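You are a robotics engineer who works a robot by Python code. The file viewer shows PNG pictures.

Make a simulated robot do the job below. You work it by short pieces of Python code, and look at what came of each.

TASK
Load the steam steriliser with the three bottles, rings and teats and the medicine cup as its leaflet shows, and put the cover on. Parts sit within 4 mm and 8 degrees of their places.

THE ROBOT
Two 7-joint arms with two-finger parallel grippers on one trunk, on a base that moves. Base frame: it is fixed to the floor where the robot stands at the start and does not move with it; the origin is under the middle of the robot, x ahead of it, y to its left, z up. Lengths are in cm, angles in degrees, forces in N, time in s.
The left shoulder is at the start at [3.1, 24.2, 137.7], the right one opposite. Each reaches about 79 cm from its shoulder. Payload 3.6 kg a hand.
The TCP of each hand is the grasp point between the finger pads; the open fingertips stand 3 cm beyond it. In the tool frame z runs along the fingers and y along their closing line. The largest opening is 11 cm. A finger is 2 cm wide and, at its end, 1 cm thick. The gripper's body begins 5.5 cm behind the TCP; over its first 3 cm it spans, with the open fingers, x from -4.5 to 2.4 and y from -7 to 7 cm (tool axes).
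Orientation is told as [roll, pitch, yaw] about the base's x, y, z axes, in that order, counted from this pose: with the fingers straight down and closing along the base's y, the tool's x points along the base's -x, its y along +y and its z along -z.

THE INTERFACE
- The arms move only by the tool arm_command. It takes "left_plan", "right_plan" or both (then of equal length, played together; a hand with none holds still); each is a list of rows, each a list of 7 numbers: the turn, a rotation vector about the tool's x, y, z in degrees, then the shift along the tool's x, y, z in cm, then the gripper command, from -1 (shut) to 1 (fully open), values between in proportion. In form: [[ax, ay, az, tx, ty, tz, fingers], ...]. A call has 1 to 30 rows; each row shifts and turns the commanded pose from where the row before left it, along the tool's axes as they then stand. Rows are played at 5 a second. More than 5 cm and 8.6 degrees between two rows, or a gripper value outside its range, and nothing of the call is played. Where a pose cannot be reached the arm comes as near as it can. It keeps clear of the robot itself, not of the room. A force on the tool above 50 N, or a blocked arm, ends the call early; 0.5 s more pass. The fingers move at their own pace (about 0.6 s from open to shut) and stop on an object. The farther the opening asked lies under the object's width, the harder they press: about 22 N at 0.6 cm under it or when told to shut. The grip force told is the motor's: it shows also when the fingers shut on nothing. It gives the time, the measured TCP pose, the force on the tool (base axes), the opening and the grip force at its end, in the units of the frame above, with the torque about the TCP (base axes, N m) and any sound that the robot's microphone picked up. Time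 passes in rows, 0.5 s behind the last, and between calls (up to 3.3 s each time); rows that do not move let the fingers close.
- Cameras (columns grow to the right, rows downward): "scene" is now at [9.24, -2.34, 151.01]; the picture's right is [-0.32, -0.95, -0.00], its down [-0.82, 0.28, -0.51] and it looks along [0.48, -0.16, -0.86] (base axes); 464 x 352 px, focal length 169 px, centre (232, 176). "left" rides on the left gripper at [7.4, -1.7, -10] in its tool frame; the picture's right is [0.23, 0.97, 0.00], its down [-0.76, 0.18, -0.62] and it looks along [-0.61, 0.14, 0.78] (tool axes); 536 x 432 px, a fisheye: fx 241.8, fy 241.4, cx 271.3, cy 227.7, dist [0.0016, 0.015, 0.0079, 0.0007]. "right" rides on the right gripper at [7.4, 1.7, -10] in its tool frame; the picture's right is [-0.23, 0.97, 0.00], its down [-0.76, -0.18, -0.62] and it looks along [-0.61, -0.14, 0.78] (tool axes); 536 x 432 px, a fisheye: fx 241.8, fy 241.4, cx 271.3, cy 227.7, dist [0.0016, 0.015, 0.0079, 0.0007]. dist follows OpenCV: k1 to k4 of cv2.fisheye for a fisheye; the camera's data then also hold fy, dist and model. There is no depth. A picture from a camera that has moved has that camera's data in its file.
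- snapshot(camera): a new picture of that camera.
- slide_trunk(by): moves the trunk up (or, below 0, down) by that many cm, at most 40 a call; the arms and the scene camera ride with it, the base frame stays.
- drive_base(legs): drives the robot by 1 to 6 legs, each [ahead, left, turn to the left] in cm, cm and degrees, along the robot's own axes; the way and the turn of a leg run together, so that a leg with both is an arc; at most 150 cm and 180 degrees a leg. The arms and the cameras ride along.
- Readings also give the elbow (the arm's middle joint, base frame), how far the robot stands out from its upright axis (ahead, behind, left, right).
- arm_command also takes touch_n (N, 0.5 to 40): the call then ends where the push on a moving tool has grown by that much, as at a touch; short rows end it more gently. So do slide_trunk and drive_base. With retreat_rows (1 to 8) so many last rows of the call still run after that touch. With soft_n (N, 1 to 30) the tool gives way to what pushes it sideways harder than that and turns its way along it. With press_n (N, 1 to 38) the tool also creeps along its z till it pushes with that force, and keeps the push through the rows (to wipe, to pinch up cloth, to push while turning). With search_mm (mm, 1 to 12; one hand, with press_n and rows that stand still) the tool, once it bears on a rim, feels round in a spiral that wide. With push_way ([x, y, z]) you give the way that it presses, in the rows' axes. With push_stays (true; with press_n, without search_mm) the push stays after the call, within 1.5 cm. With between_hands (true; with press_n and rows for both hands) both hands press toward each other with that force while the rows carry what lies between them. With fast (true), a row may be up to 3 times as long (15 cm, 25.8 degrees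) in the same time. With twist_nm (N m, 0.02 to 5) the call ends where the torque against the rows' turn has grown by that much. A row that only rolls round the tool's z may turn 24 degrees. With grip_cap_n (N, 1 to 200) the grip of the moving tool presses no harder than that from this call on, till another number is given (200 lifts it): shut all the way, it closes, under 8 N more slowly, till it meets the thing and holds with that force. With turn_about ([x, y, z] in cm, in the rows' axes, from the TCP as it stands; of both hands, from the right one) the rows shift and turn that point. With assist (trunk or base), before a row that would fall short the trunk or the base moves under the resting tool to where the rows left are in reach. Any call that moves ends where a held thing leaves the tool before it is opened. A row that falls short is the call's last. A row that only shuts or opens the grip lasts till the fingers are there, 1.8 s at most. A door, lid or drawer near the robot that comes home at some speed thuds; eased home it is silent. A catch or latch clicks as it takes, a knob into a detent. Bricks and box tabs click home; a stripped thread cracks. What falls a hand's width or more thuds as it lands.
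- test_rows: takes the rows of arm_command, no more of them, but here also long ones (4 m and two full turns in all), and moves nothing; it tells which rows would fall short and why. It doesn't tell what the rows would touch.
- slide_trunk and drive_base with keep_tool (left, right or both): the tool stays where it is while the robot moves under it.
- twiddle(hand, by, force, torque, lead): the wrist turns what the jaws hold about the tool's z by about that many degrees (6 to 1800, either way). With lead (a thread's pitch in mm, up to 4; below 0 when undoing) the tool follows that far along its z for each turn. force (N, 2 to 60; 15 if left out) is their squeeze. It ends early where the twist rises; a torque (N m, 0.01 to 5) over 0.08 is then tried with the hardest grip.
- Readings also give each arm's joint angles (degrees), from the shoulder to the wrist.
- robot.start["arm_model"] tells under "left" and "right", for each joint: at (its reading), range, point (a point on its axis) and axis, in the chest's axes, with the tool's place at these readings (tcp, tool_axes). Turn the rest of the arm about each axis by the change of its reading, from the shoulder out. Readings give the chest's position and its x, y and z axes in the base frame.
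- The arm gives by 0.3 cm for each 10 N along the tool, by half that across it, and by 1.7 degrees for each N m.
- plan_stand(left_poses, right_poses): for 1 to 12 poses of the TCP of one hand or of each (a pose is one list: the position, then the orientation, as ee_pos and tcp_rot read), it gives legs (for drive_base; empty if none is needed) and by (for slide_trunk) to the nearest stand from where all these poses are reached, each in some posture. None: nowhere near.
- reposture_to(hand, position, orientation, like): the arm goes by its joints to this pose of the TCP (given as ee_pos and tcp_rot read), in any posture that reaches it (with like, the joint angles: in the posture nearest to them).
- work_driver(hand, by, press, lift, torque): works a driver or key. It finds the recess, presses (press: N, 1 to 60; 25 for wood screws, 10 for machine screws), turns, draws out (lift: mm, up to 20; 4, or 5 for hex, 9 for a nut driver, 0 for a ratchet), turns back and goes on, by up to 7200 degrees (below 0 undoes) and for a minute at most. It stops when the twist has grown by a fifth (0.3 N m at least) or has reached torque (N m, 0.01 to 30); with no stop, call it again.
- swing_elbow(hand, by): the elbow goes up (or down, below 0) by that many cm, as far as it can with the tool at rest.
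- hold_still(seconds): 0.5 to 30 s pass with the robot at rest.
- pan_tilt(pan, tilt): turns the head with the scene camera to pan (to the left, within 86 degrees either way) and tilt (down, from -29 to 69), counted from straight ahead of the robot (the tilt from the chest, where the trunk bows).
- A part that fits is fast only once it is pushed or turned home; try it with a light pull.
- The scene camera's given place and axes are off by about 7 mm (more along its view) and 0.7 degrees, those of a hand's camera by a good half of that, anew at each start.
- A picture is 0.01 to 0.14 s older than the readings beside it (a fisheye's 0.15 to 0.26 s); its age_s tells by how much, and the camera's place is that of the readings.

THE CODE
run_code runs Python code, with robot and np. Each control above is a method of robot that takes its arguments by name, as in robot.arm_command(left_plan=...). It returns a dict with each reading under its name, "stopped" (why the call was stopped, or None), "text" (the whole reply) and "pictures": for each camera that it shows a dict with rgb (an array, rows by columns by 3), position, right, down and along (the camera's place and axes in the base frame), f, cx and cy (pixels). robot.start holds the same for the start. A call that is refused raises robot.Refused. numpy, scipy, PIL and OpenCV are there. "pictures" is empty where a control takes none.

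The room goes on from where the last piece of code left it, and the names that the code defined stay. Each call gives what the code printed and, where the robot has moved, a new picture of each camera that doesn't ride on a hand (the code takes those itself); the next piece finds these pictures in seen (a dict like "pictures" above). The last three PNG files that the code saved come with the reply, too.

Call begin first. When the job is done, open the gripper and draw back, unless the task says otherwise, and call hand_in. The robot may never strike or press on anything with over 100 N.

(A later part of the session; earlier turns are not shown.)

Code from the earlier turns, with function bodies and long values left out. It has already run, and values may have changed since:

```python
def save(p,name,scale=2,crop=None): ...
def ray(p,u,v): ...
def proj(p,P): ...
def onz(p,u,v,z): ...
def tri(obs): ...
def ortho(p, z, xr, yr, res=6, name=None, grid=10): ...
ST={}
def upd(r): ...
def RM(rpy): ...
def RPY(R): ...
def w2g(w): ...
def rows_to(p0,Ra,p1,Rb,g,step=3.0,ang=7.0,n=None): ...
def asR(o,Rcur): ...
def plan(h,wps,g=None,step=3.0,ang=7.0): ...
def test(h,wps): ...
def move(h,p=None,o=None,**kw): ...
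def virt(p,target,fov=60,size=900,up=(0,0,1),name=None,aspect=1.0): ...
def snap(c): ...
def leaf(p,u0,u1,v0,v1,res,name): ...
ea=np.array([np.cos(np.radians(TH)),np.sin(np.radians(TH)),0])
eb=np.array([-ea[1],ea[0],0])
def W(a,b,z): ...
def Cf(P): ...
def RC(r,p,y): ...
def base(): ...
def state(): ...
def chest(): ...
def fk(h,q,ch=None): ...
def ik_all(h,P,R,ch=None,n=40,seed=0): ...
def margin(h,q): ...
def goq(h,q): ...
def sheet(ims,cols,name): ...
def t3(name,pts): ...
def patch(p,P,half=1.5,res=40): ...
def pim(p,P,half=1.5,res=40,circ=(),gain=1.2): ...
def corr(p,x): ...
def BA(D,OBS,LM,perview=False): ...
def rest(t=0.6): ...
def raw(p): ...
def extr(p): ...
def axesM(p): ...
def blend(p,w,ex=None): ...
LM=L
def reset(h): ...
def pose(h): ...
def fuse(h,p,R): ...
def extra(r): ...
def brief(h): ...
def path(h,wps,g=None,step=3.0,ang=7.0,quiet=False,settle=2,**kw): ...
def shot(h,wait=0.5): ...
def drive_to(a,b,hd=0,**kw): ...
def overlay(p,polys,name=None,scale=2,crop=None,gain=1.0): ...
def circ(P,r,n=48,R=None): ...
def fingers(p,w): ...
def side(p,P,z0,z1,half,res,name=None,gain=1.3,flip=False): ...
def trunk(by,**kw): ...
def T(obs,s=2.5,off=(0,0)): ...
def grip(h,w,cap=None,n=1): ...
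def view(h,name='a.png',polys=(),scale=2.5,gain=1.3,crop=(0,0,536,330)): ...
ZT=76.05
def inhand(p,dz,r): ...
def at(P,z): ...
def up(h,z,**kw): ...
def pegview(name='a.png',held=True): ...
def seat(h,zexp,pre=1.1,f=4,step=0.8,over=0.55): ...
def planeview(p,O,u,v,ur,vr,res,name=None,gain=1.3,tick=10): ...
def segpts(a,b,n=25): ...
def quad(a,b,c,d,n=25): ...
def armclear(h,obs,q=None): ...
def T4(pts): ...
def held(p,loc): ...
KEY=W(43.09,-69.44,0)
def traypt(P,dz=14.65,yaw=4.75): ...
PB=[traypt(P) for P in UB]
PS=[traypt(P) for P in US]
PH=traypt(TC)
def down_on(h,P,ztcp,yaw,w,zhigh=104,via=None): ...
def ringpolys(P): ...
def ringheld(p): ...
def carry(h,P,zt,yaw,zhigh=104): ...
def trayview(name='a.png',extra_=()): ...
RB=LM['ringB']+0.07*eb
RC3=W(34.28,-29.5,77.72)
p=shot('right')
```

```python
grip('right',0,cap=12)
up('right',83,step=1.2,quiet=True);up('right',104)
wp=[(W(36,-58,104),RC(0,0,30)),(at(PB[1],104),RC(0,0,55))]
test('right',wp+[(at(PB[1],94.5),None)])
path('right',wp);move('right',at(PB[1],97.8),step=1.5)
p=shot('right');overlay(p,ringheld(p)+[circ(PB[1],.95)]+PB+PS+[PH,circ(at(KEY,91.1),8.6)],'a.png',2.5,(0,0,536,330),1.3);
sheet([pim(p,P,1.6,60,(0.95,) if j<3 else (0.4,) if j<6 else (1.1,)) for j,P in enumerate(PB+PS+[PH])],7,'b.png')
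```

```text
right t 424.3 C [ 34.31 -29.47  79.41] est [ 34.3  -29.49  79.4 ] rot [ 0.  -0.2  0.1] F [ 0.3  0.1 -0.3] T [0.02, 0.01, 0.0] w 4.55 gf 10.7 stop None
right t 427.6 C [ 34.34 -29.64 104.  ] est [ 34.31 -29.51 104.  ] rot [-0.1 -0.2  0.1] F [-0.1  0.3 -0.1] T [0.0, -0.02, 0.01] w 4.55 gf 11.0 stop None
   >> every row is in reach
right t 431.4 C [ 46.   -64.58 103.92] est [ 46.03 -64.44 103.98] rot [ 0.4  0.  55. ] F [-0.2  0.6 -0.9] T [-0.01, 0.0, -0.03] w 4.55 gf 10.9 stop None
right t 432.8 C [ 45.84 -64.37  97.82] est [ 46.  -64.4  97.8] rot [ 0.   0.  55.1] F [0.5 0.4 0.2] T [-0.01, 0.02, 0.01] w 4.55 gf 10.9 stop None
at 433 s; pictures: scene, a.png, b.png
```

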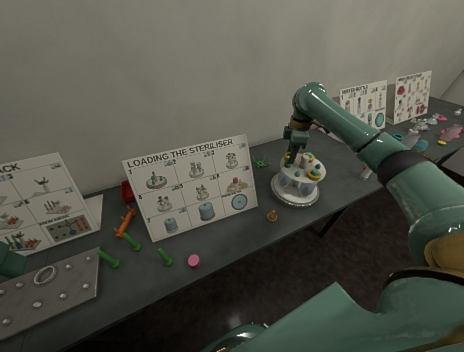

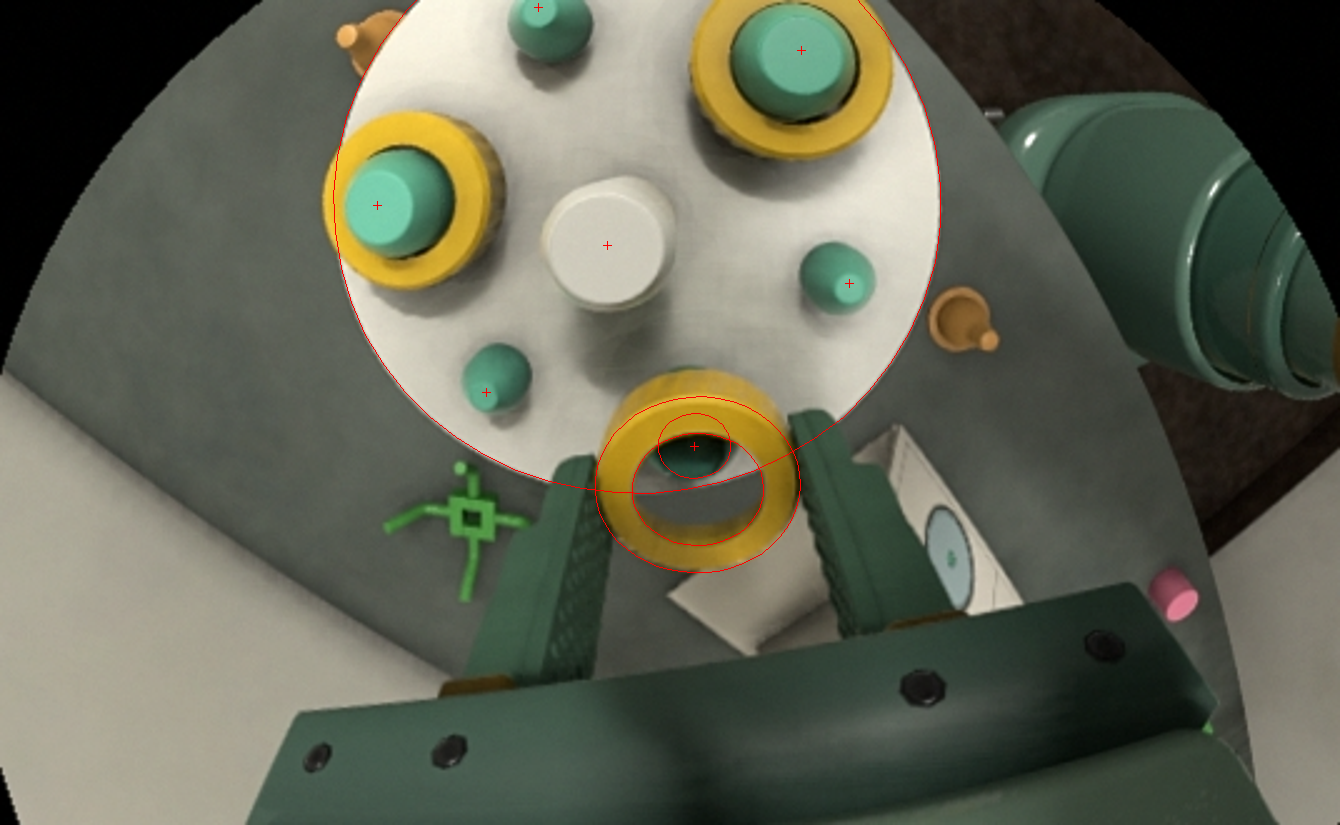

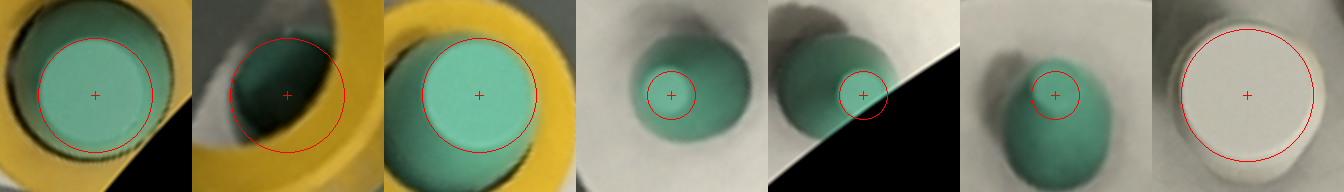

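```python
move('right',at(PB[1],94.5),touch_n=2.5,step=0.35)
if not ST['stopped']:
    grip('right',5.8);up('right',98,step=1);up('right',104)
    p=trayview('a.png',[circ(at(PB[i],92.77),2.35) for i in(0,1,2)])
    down_on('right',LM['teatL'],82.35,0,3.6)
    def teatpolys(P): return [circ(at(P,80.25),.5),circ(at(P,76.3),1.9)]
    p=view('right','b.png',teatpolys(LM['teatL']),4,1.4,(160,90,400,280))
```

```text
right t 435.9 C [ 45.93 -64.3   94.66] est [ 46.02 -64.39  94.53] rot [ 0.   0.  55.1] F [-0.2 -0.7 -0.3] T [0.0, 0.0, -0.01] w 4.55 gf 11.3 stop None
right t 436.5 C [ 45.99 -64.29  94.56] est [ 46.02 -64.39  94.53] rot [ 0.   0.  55.1] F [-0.2  0.8 -0.1] T [0.02, -0.03, -0.02] w 5.83 gf 0.0 stop None
right t 437.8 C [ 46.   -64.48  97.99] est [ 46.02 -64.41  98.  ] rot [ 0.   0.  55.1] F [0.2 0.6 0. ] T [0.0, 0.0, 0.0] w 5.83 gf 0.1 stop None
right t 438.9 C [ 46.   -64.4  104.02] est [ 46.01 -64.41 104.  ] rot [ 0.   0.  55.1] F [-0.2 -0.7  0. ] T [0.01, 0.0, 0.03] w 5.83 gf 0.2 stop None
right t 446.6 C [ 36.1  -52.99  82.31] est [ 36.05 -53.02  82.34] rot [-0.1  0.2 -0.1] F [-1.  -0.  -0.3] T [0.03, 0.01, 0.02] w 3.58 gf 0.0 stop None
at 447 s; pictures: scene, a.png, b.png
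```

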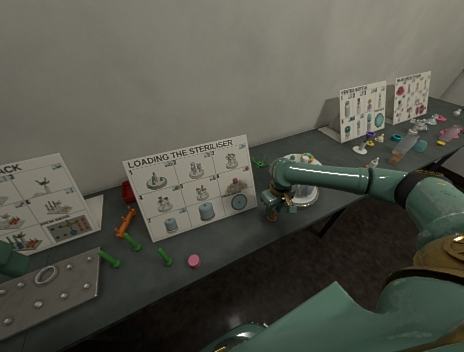

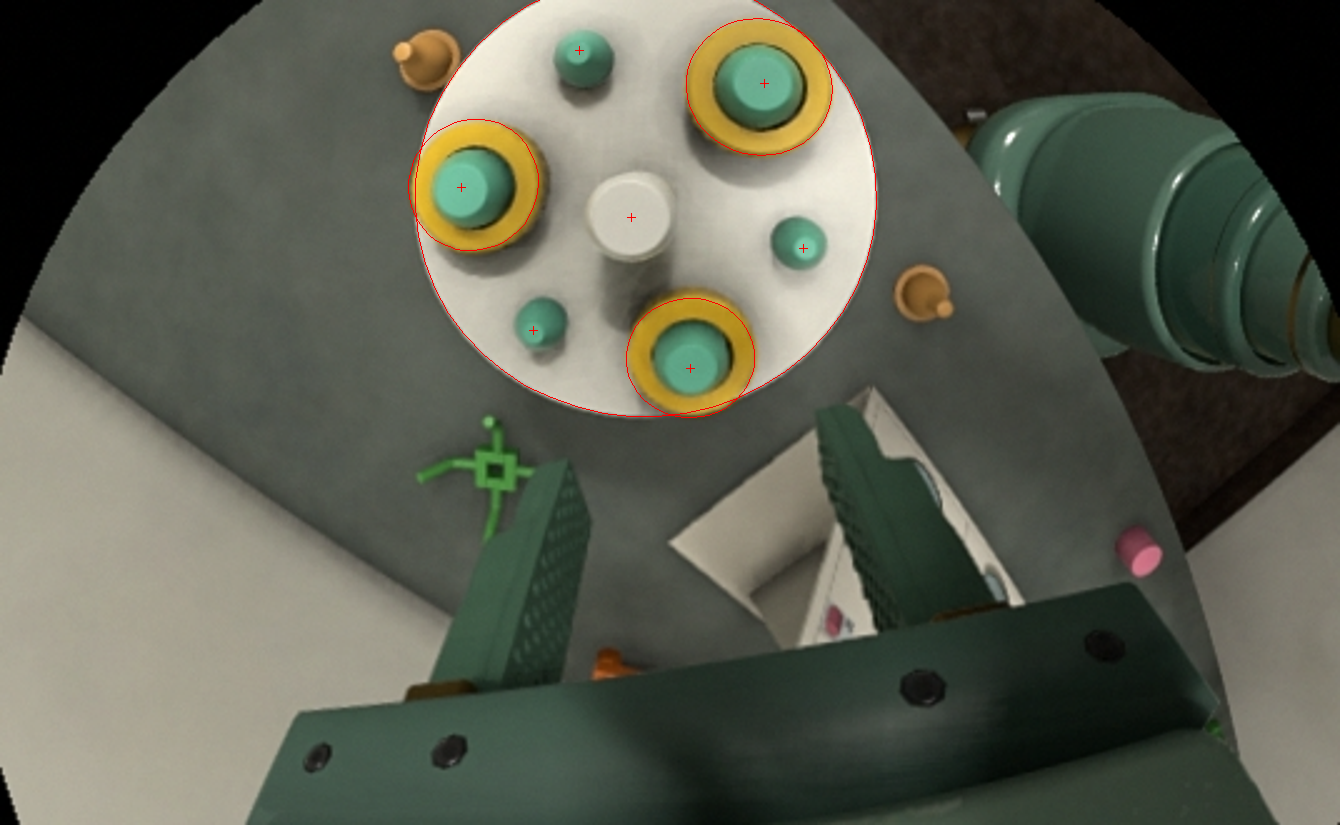

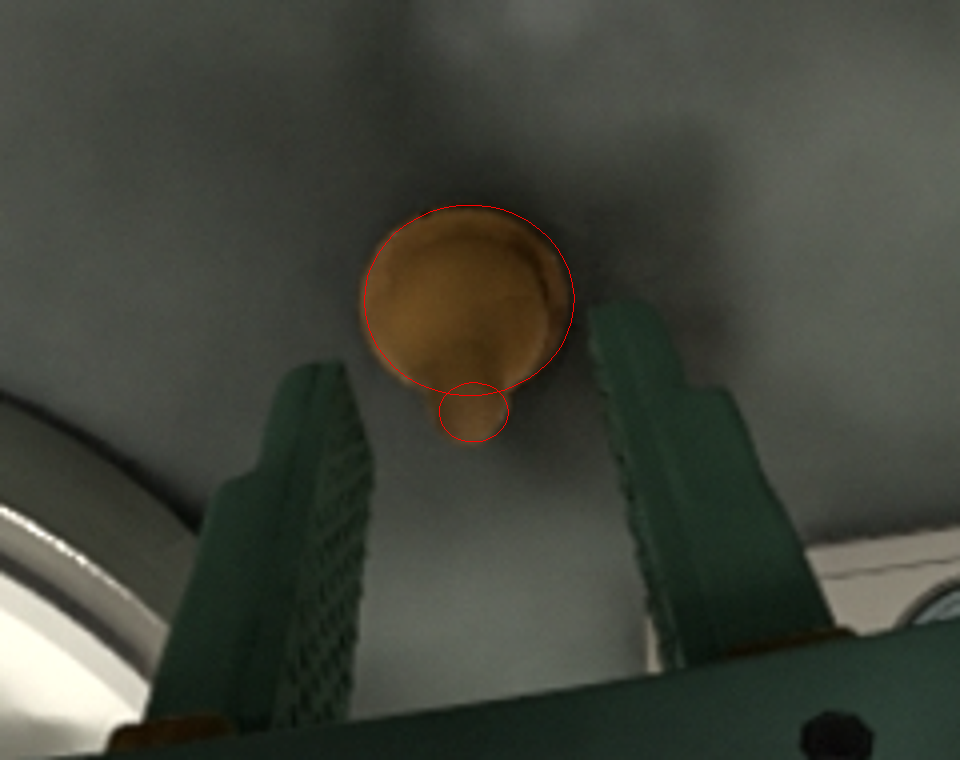

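```python
def teatheld(p): return [inhand(p,2.1,.5),inhand(p,6.05,1.9)]
grip('right',0,cap=7)
up('right',84.5,step=0.7)
p=shot('right');overlay(p,teatheld(p),'b.png',4,(160,90,400,280),1.4);
```

```text
right t 449.3 C [ 36.05 -52.97  82.28] est [ 36.05 -53.02  82.34] rot [-0.2  0.1 -0.1] F [-0.2 -0.1  0.6] T [-0.02, 0.0, 0.01] w 1.26 gf 5.8 stop None
right t 450.6 C [ 36.06 -53.01  84.6 ] est [ 36.05 -53.02  84.52] rot [-0.1  0.1 -0.1] F [ 0.6 -0.1  0.2] T [0.0, -0.02, -0.04] w 1.26 gf 5.6 stop None
at 451 s; pictures: scene, b.png
```

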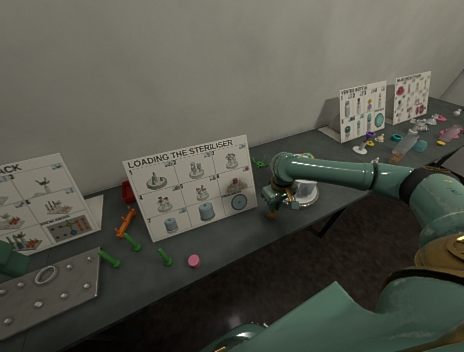

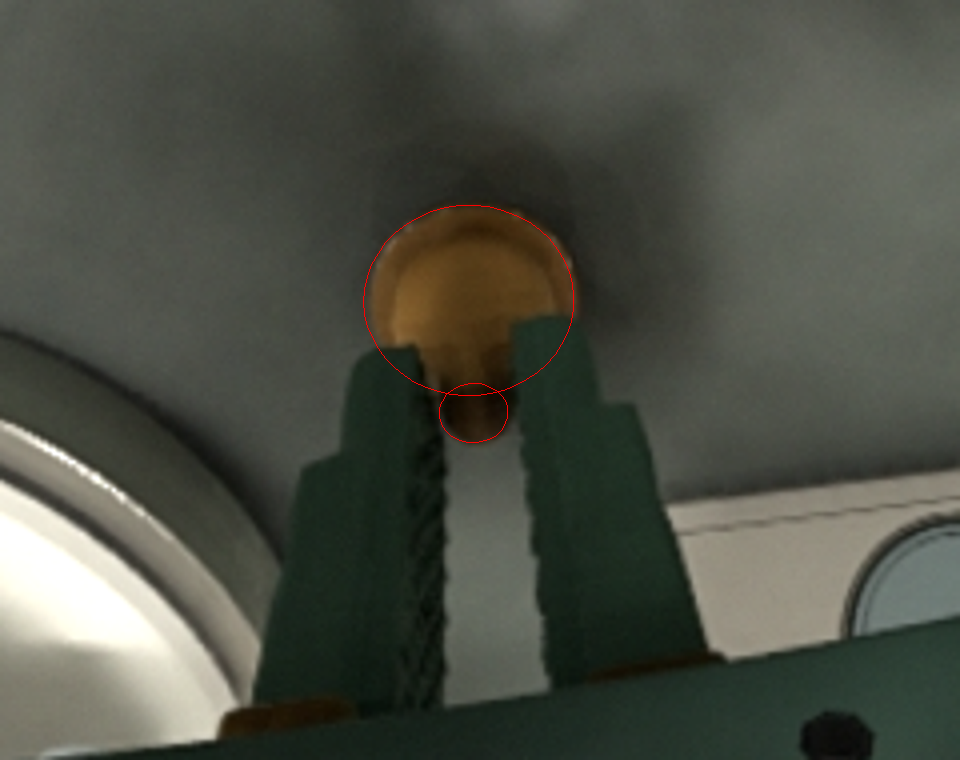

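```python
up('right',105,step=2)
wp=[(W(38,-60,105),None),(at(PS[2],105),RC(0,0,0))]
if 'every row' in test('right',wp+[(at(PS[2],97.3),None)])['text']:
    path('right',wp,step=2);move('right',at(PS[2],99.8),step=1.2)
    p=shot('right');overlay(p,teatheld(p)+PB+PS+[PH,circ(at(PS[2],91.1),.95),circ(at(KEY,91.1),8.6)],'a.png',2.5,(0,0,536,330),1.3);
```

```text
right t 453.9 C [ 36.03 -53.04 105.09] est [ 36.05 -53.02 105.02] rot [-0.1  0.1 -0.1] F [0.7 0.4 0.2] T [-0.01, -0.02, 0.0] w 1.26 gf 6.2 stop None
   >> every row is in reach
right t 456.8 C [ 49.05 -69.56 104.68] est [ 48.98 -69.52 104.94] rot [-0.1  0.2 -0.1] F [ 0.5 -0.2 -0.1] T [-0.04, -0.04, 0.01] w 1.26 gf 5.7 stop None
right t 458.2 C [ 48.8  -69.49  99.65] est [ 48.93 -69.5   99.77] rot [-0.1  0.1 -0.1] F [-0.4 -0.1  0.3] T [0.01, 0.01, 0.0] w 1.26 gf 5.9 stop None
at 459 s; pictures: scene, a.png
```

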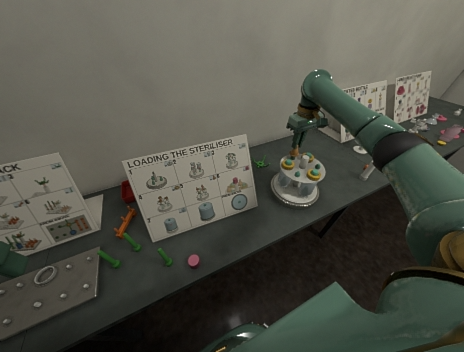

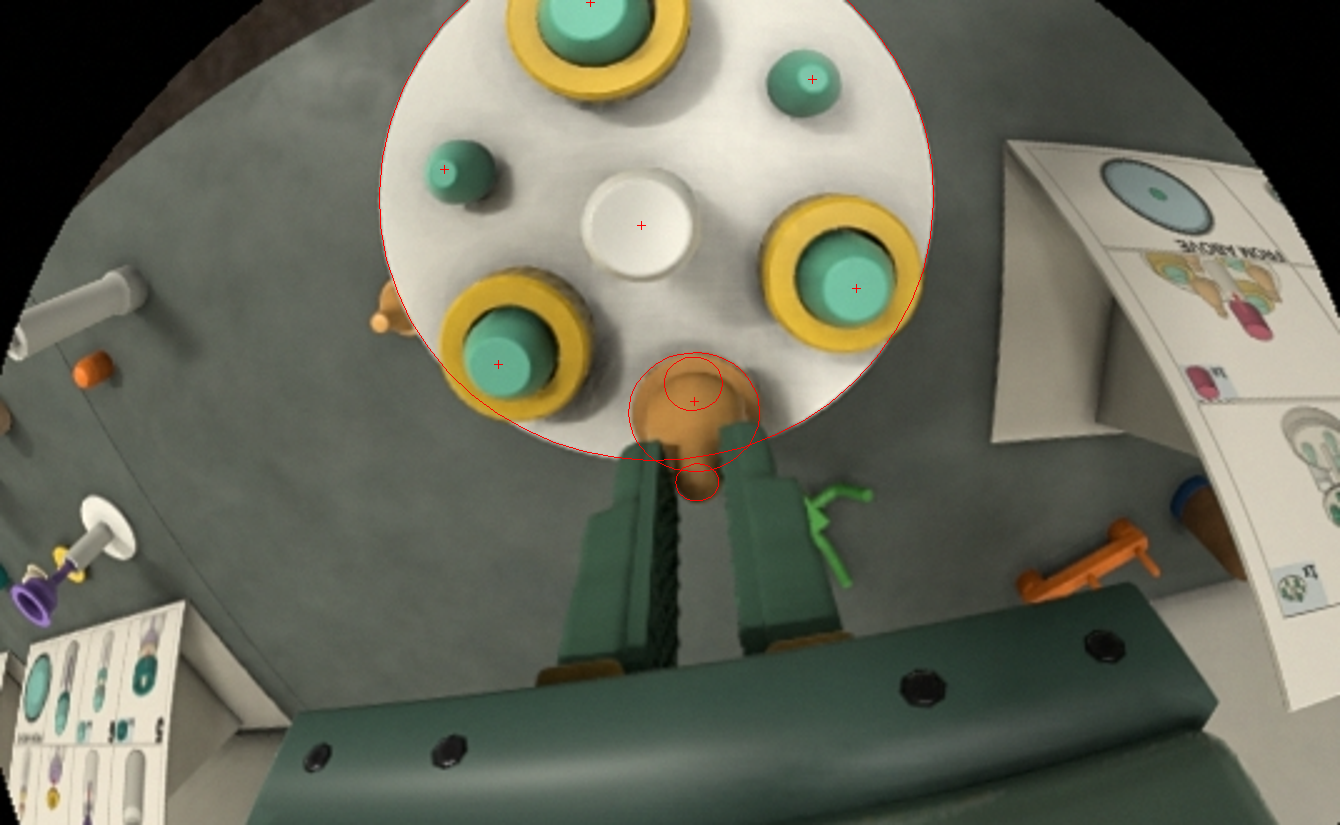

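```python
def teat_down(i):
    move('right',at(PS[i]-0.04*pose('right')[1][:,1],97.47),touch_n=2.5,step=0.3)
    st=ST['stopped']
    p=shot('right');overlay(p,teatheld(p)+PB+PS+[PH,circ(at(KEY,91.1),8.6)],'a.png',2.5,(0,0,536,330),1.3)
    return not st
ok=teat_down(2)
```

```text
right t 460.9 C [ 48.83 -69.47  97.34] est [ 48.94 -69.53  97.44] rot [ 0.3 -0.1 -0.2] F [-0.3 -1.4 -0.1] T [-0.01, 0.01, -0.03] w 1.26 gf 5.7 stop None
at 461 s; pictures: scene, a.png
```

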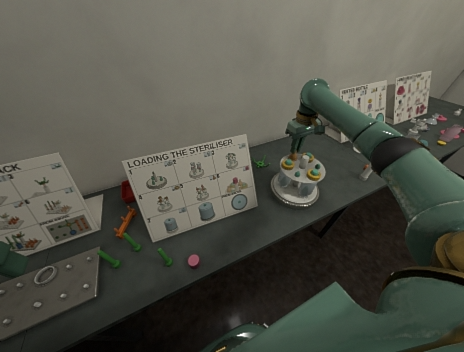

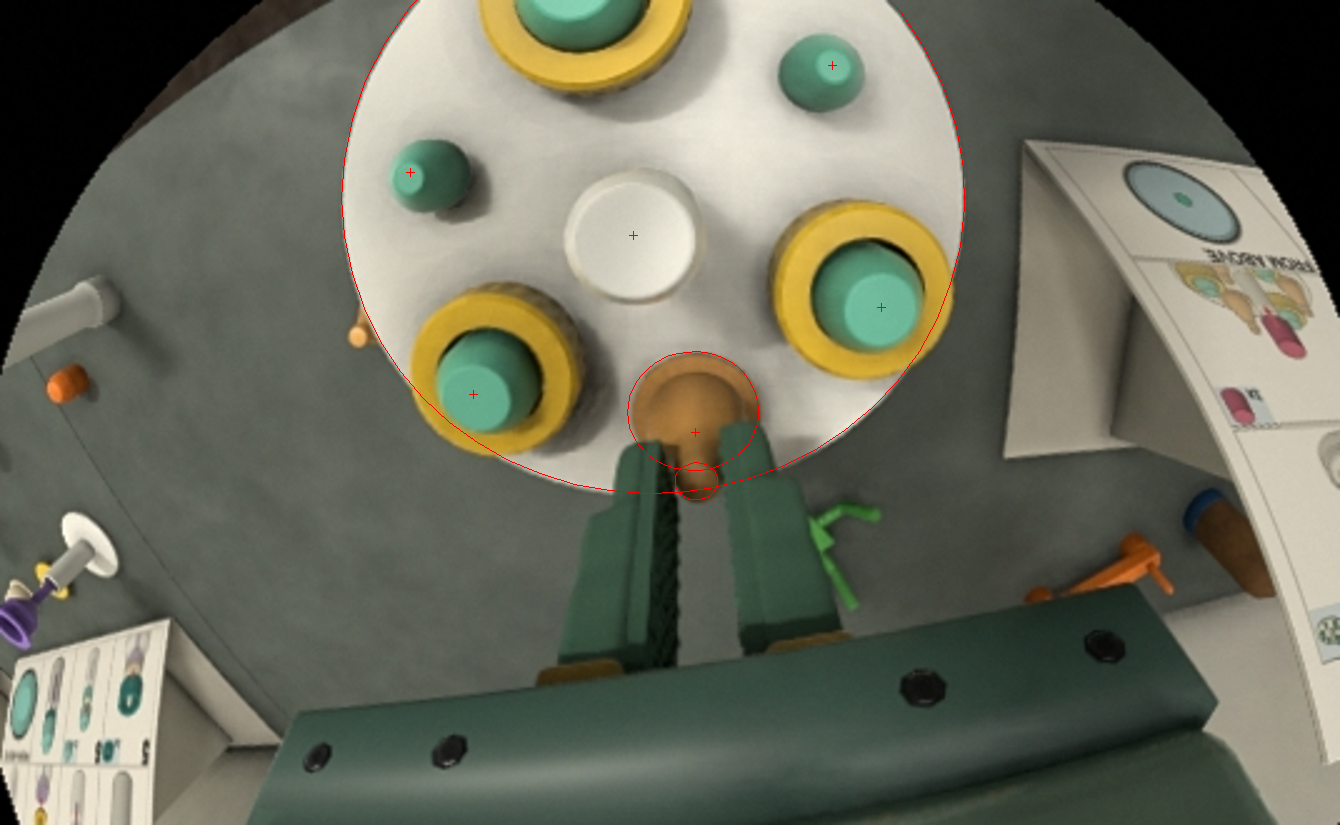

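```python
grip('right',3.0);up('right',100,step=1);up('right',105)
p=trayview('a.png',[circ(at(PS[2],91.35),1.9),circ(at(PS[2],95.3),.5)])
move('right',W(40,-58,106),RC(0,0,20))
drive_to(-4,-50)
wp=[(at(LM['teatR'],104),RC(0,0,85)),(at(LM['teatR'],82.35),None)]
if 'every row' in test('right',wp)['text']:
    path('right',wp[:1],g=w2g(3.6))
    move('right',at(LM['teatR'],92),step=2)
    move('right',at(LM['teatR'],82.35),touch_n=3,step=0.8)
    p=view('right','b.png',teatpolys(LM['teatR']),4,1.4,(160,90,400,280))
```

```text
right t 462.0 C [ 48.97 -69.42  97.48] est [ 48.94 -69.53  97.44] rot [ 0.3  0.  -0.2] F [ 0.4 -0.1  0.5] T [-0.02, -0.03, -0.02] w 2.98 gf 0.0 stop None
right t 463.1 C [ 48.97 -69.56 100.04] est [ 48.94 -69.54 100.01] rot [ 0.3 -0.1 -0.2] F [-0.8  0.  -0.3] T [-0.01, 0.0, -0.04] w 2.98 gf 0.0 stop None
right t 464.0 C [ 48.94 -69.56 105.05] est [ 48.94 -69.54 105.01] rot [ 0.3 -0.1 -0.2] F [ 0.7 -0.4 -0.3] T [0.01, -0.01, 0.02] w 2.98 gf 0.0 stop None
right t 466.1 C [ 39.78 -58.14 105.82] est [ 39.96 -58.03 105.96] rot [ 0.   0.2 19.9] F [0.5 0.5 0.4] T [0.0, 0.01, -0.04] w 2.98 gf 0.1 stop None
base [ -3.95 -49.84   0.1 ] stop None out [50.0, 31.7, 55.0, 59.2]
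   >> every row is in reach
right t 471.6 C [ 44.71 -85.44 103.93] est [ 44.83 -85.41 103.97] rot [ 0.2  0.1 84.9] F [-0.6 -0.1 -0.6] T [-0.02, -0.03, -0.03] w 3.56 gf 0.1 stop None
right t 473.2 C [ 45.01 -85.3   91.97] est [ 44.97 -85.35  91.99] rot [ 0.2  0.1 84.8] F [ 0.3  0.3 -0.8] T [0.01, 0.0, 0.0] w 3.56 gf 0.0 stop None
right t 477.7 C [ 44.94 -85.39  82.47] est [ 44.95 -85.38  82.38] rot [ 0.2  0.1 84.8] F [ 0.3 -0.1  0.2] T [0.01, 0.02, 0.01] w 3.56 gf 0.1 stop None
at 478 s; pictures: scene, a.png, b.png
```

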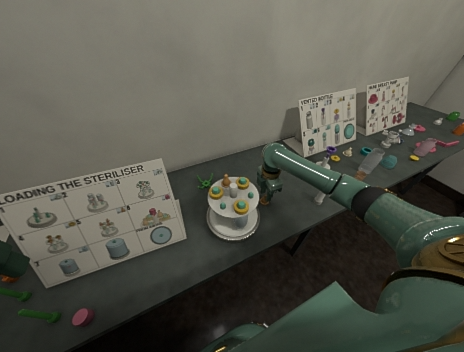

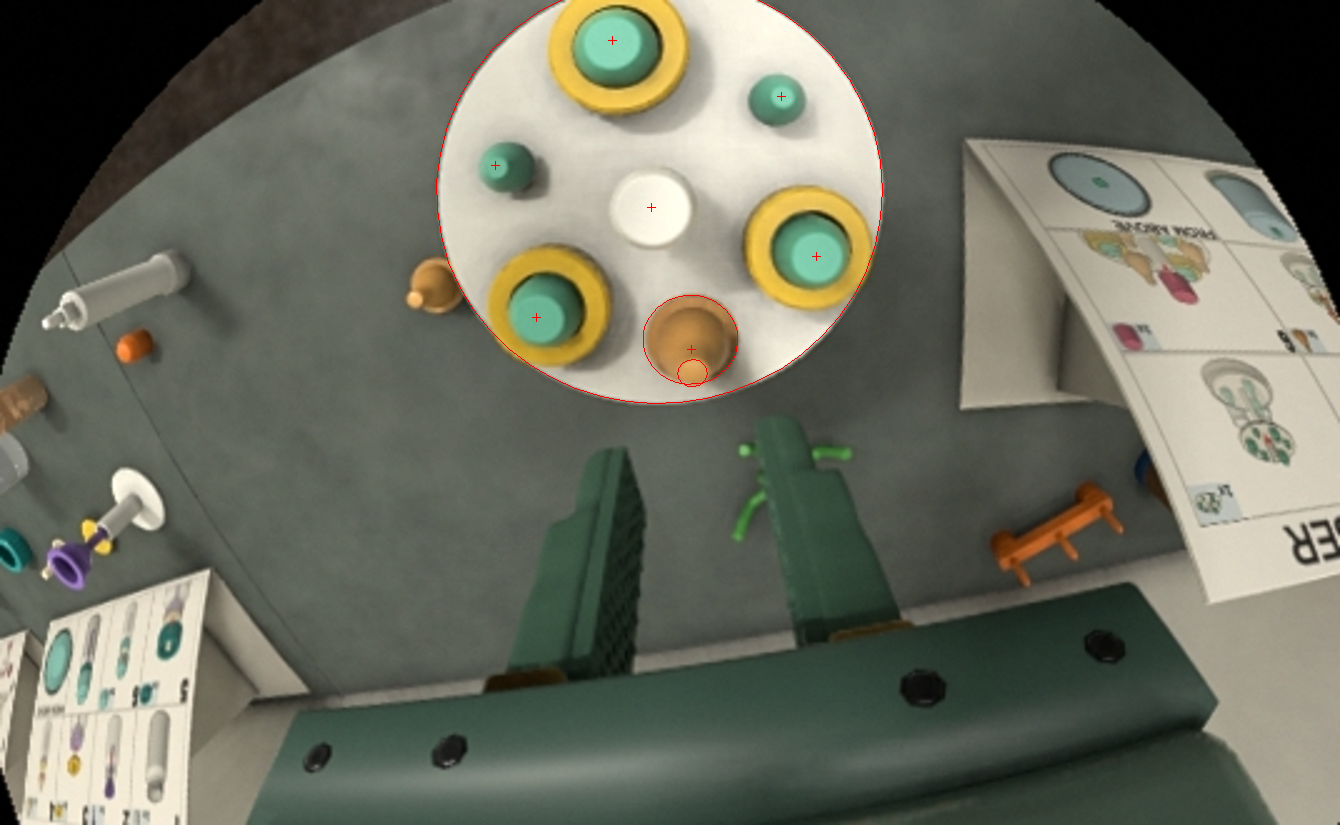

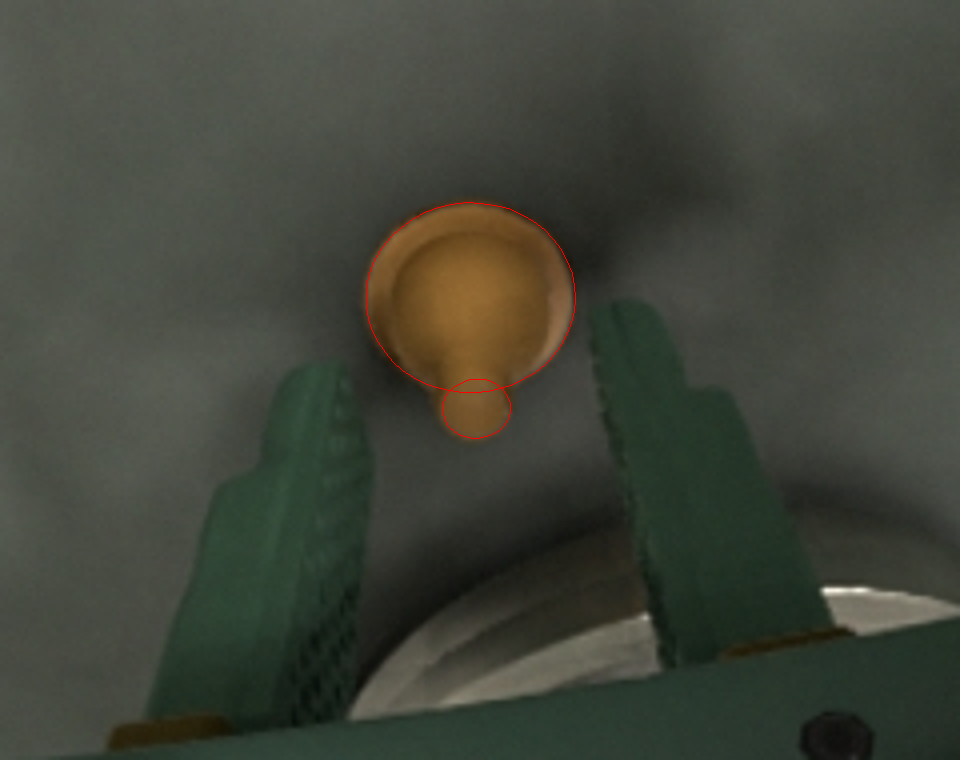

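```python
grip('right',0,cap=7)
up('right',84.5,step=0.7,quiet=True,settle=0);up('right',105,step=2)
path('right',[(at(PS[1],105),RC(0,0,60))],step=2);move('right',at(PS[1],99.8),step=1.2)
p=shot('right');overlay(p,teatheld(p)+PB+PS+[PH,circ(at(PS[1],91.1),.95),circ(at(KEY,91.1),8.6)],'a.png',2.5,(0,0,536,330),1.3);
```

```text
right t 480.2 C [ 44.96 -85.35  82.49] est [ 44.95 -85.38  82.38] rot [ 0.5  0.  84.9] F [-0.  -0.3  1.4] T [0.0, 0.02, 0.01] w 1.23 gf 5.6 stop None
right t 484.1 C [ 44.94 -85.43 104.94] est [ 44.95 -85.39 104.99] rot [ 0.4  0.1 84.8] F [0.6 0.4 0.6] T [0.0, -0.02, 0.0] w 1.23 gf 5.9 stop None
right t 485.9 C [ 39.93 -74.59 104.93] est [ 40.1  -74.51 104.99] rot [-0.2 -0.1 60.2] F [ 0.3 -0.9 -0.1] T [0.0, 0.02, 0.0] w 1.23 gf 5.8 stop None
right t 487.3 C [ 40.05 -74.35  99.68] est [ 40.13 -74.47  99.78] rot [-0.3 -0.1 60.2] F [-0.1 -0.2 -0.1] T [0.0, -0.02, 0.01] w 1.23 gf 5.7 stop None
at 488 s; pictures: scene, a.png
```

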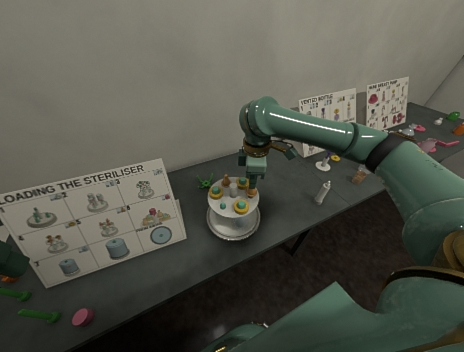

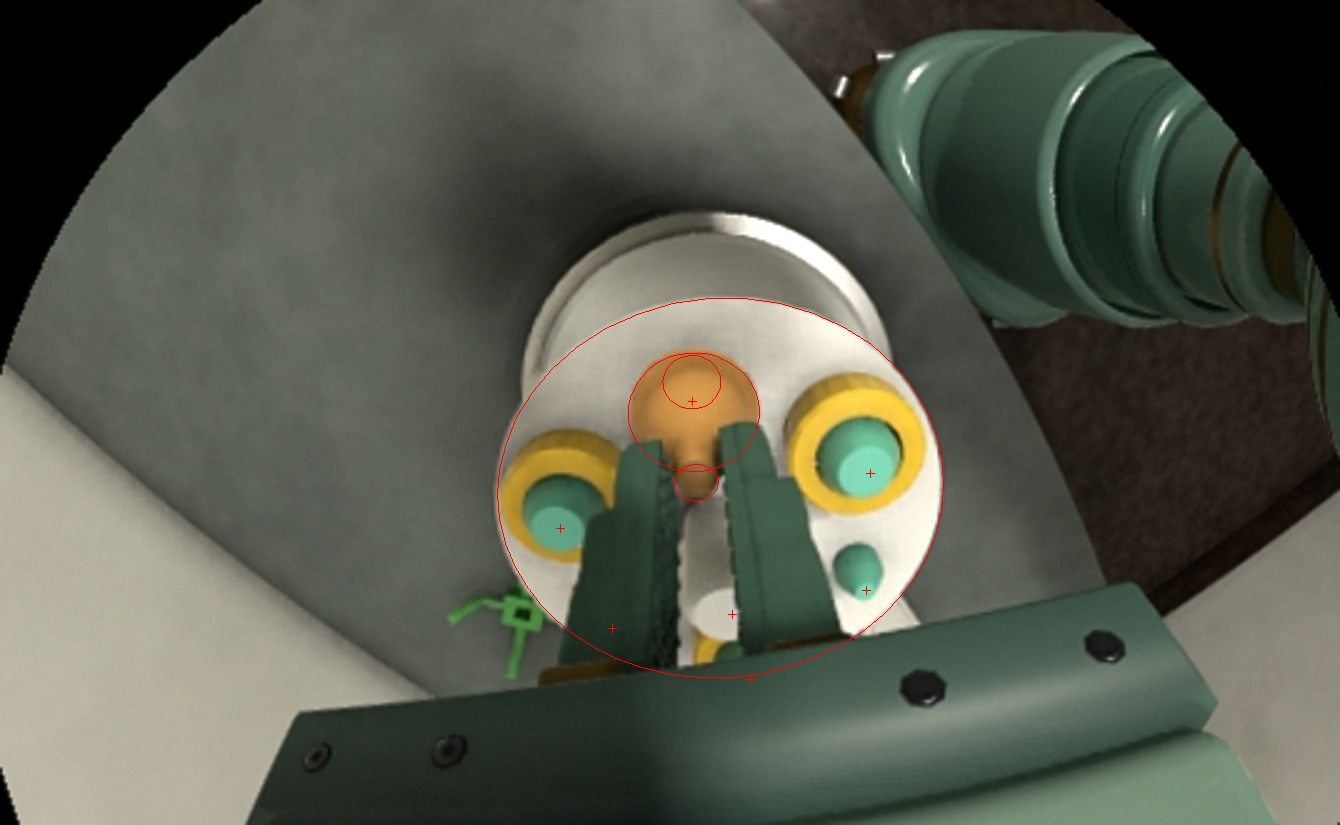

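```python
PS[1]=PS[1]-0.06*pose('right')[1][:,1]
if teat_down(1):
    grip('right',3.0);up('right',100,step=1);up('right',105)
    move('right',W(46,-69.4,105),RC(0,0,0))
    p=trayview('b.png',[circ(at(PS[i],91.35),1.9) for i in(1,2)]+[circ(at(PS[i],95.3),.5) for i in(1,2)])
```

```text
right t 490.0 C [ 40.25 -74.45  97.53] est [ 40.23 -74.53  97.48] rot [-0.3 -0.1 60.2] F [0.4 0.3 0.4] T [0.03, 0.02, 0.02] w 1.23 gf 5.4 stop None
right t 491.2 C [ 40.25 -74.42  97.56] est [ 40.23 -74.53  97.48] rot [-0.2 -0.1 60.2] F [-0.2  0.4  1.1] T [0.01, -0.02, -0.03] w 3.03 gf 0.1 stop None
right t 492.2 C [ 40.18 -74.55  99.94] est [ 40.22 -74.53  99.99] rot [-0.2 -0.1 60.2] F [ 0.7 -1.2  0.3] T [0.02, -0.03, -0.03] w 3.03 gf 0.1 stop None
right t 493.1 C [ 40.21 -74.49 104.91] est [ 40.22 -74.52 104.98] rot [-0.2 -0.1 60.1] F [-0.4  0.2 -0.7] T [-0.03, 0.0, -0.02] w 3.03 gf 0.0 stop None
right t 495.6 C [ 46.04 -69.45 104.99] est [ 46.01 -69.41 105.  ] rot [0.  0.2 0.1] F [-1.2 -0.2 -0.1] T [0.01, -0.01, -0.01] w 3.03 gf 0.0 stop None
at 496 s; pictures: scene, a.png, b.png
```

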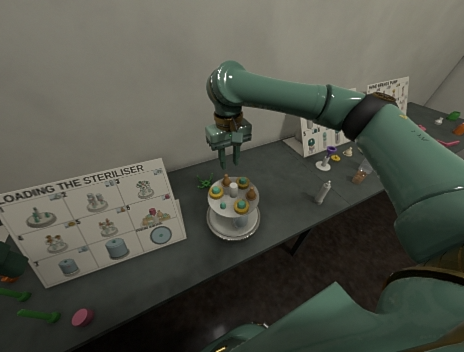

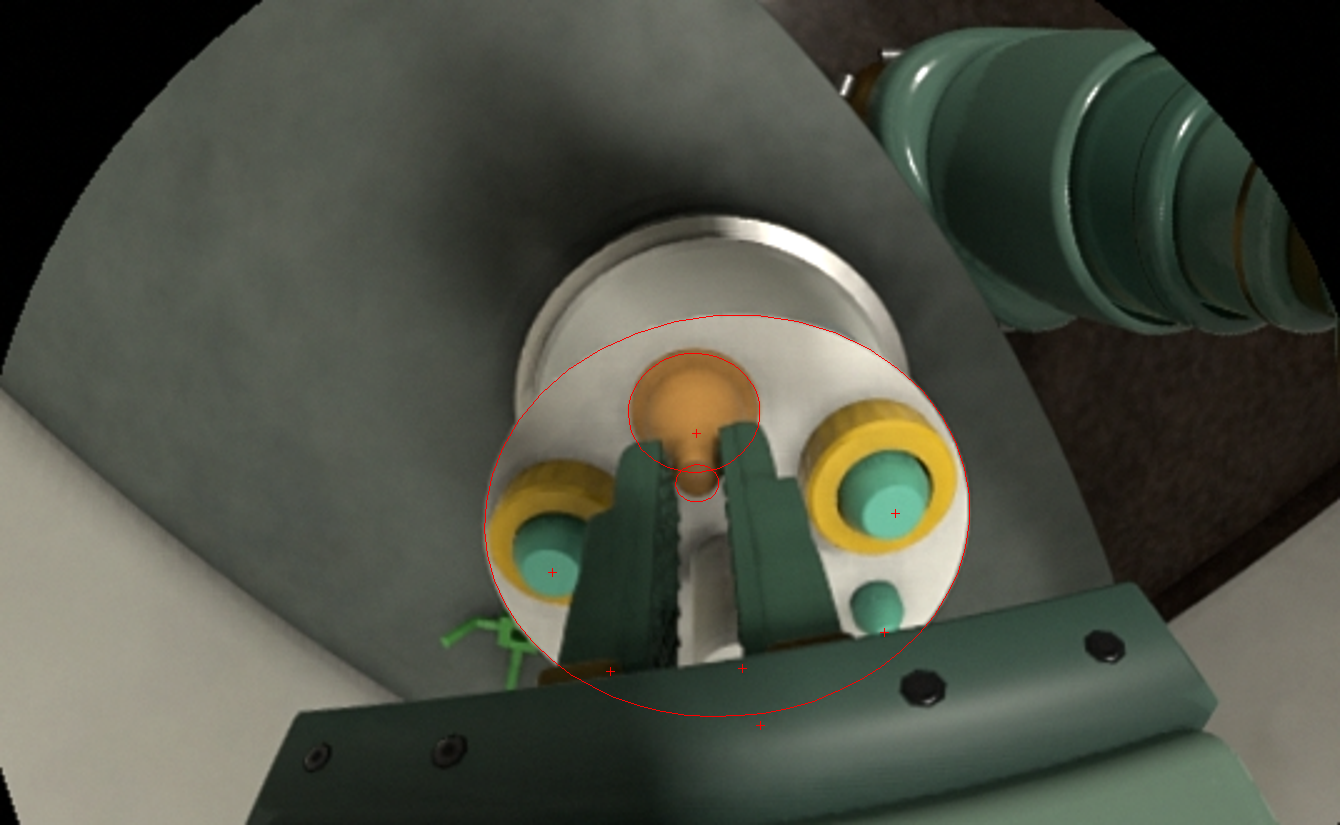

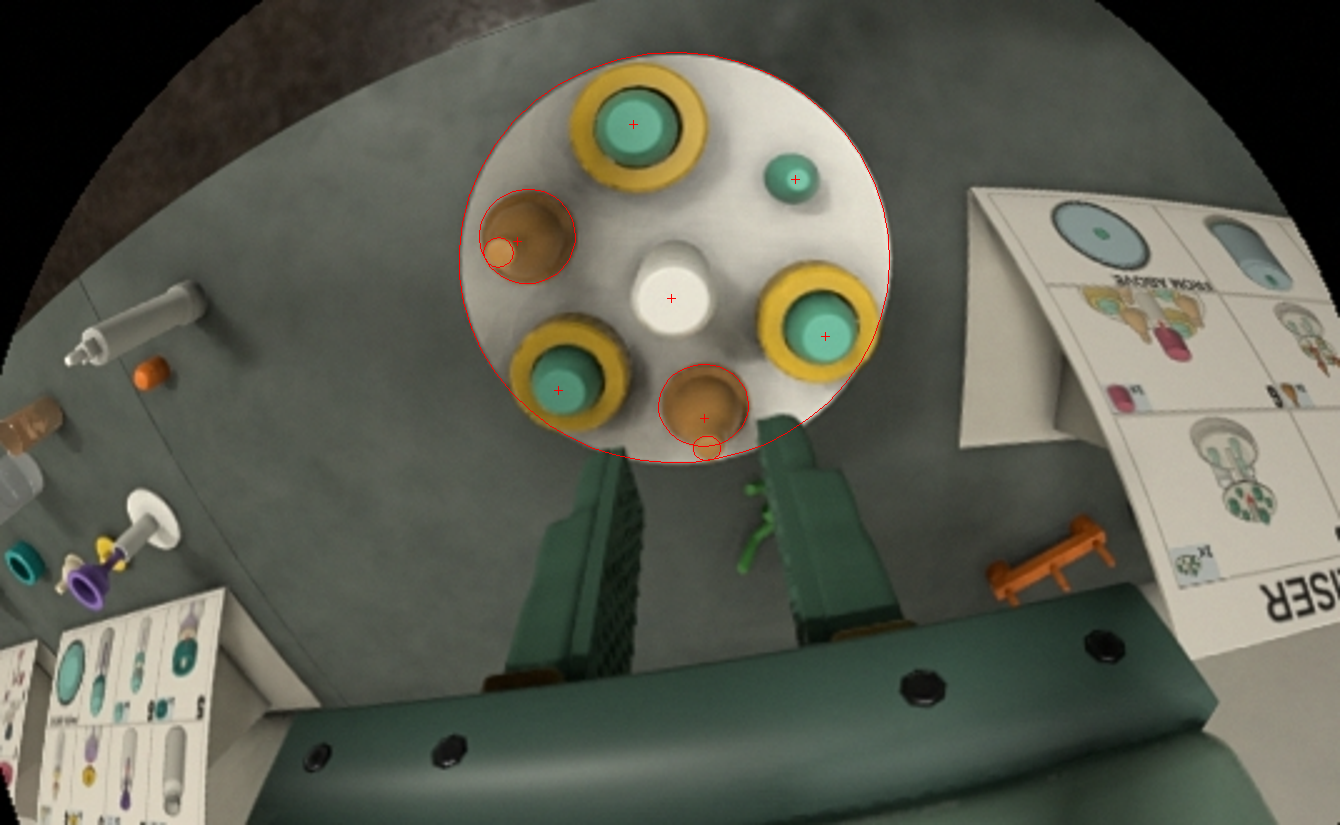

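```python
move('right',W(30,-76,110),RC(0,0,0))
trunk(6)
drive_to(-8,12)
r=upd(robot.pan_tilt(pan=25,tilt=50));rest(.5)
sc=snap('scene');save(sc,'a.png',3)
planeview(sc,(0,0,0),-eb,ea,(-100,20),(-20,70),10,'b.png',3.0,10);
planeview(sc,(0,0,ZT),-eb,ea,(-100,20),(10,90),10,'c.png',1.5,10);
```

```text
right t 498.2 C [ 30.02 -75.92 109.8 ] est [ 30.   -75.98 109.96] rot [0.  0.1 0.2] F [ 0.2 -0.9  0.7] T [0.0, 0.02, 0.03] w 3.03 gf 0.1 stop None
left C [ 26.75 -28.86 123.97] rot [ 0.1 -0.2 -0.2] elbow [ 15.22  -2.29 141.17] q [144.3, 53.9, -107.9, 130.1, 161.3, -110.0, 107.2] w 11.04
right C [ 29.95 -75.98 115.93] rot [ 0.3 -0.2  0.2] elbow [  16.04 -101.27  131.1 ] q [114.1, 64.9, -92.0, 131.3, 145.7, -117.9, 106.4] w 3.03
base [ -3.94 -49.8    0.1 ] chest [ -0.76 -50.11 126.29] trunk [-37.5, 38.8] out [39.4, 31.7, 54.6, 57.4]
base [-7.54 11.9  -0.4 ] stop None out [39.5, 31.4, 54.7, 57.3]
at 507 s; pictures: scene, a.png, b.png, c.png
```

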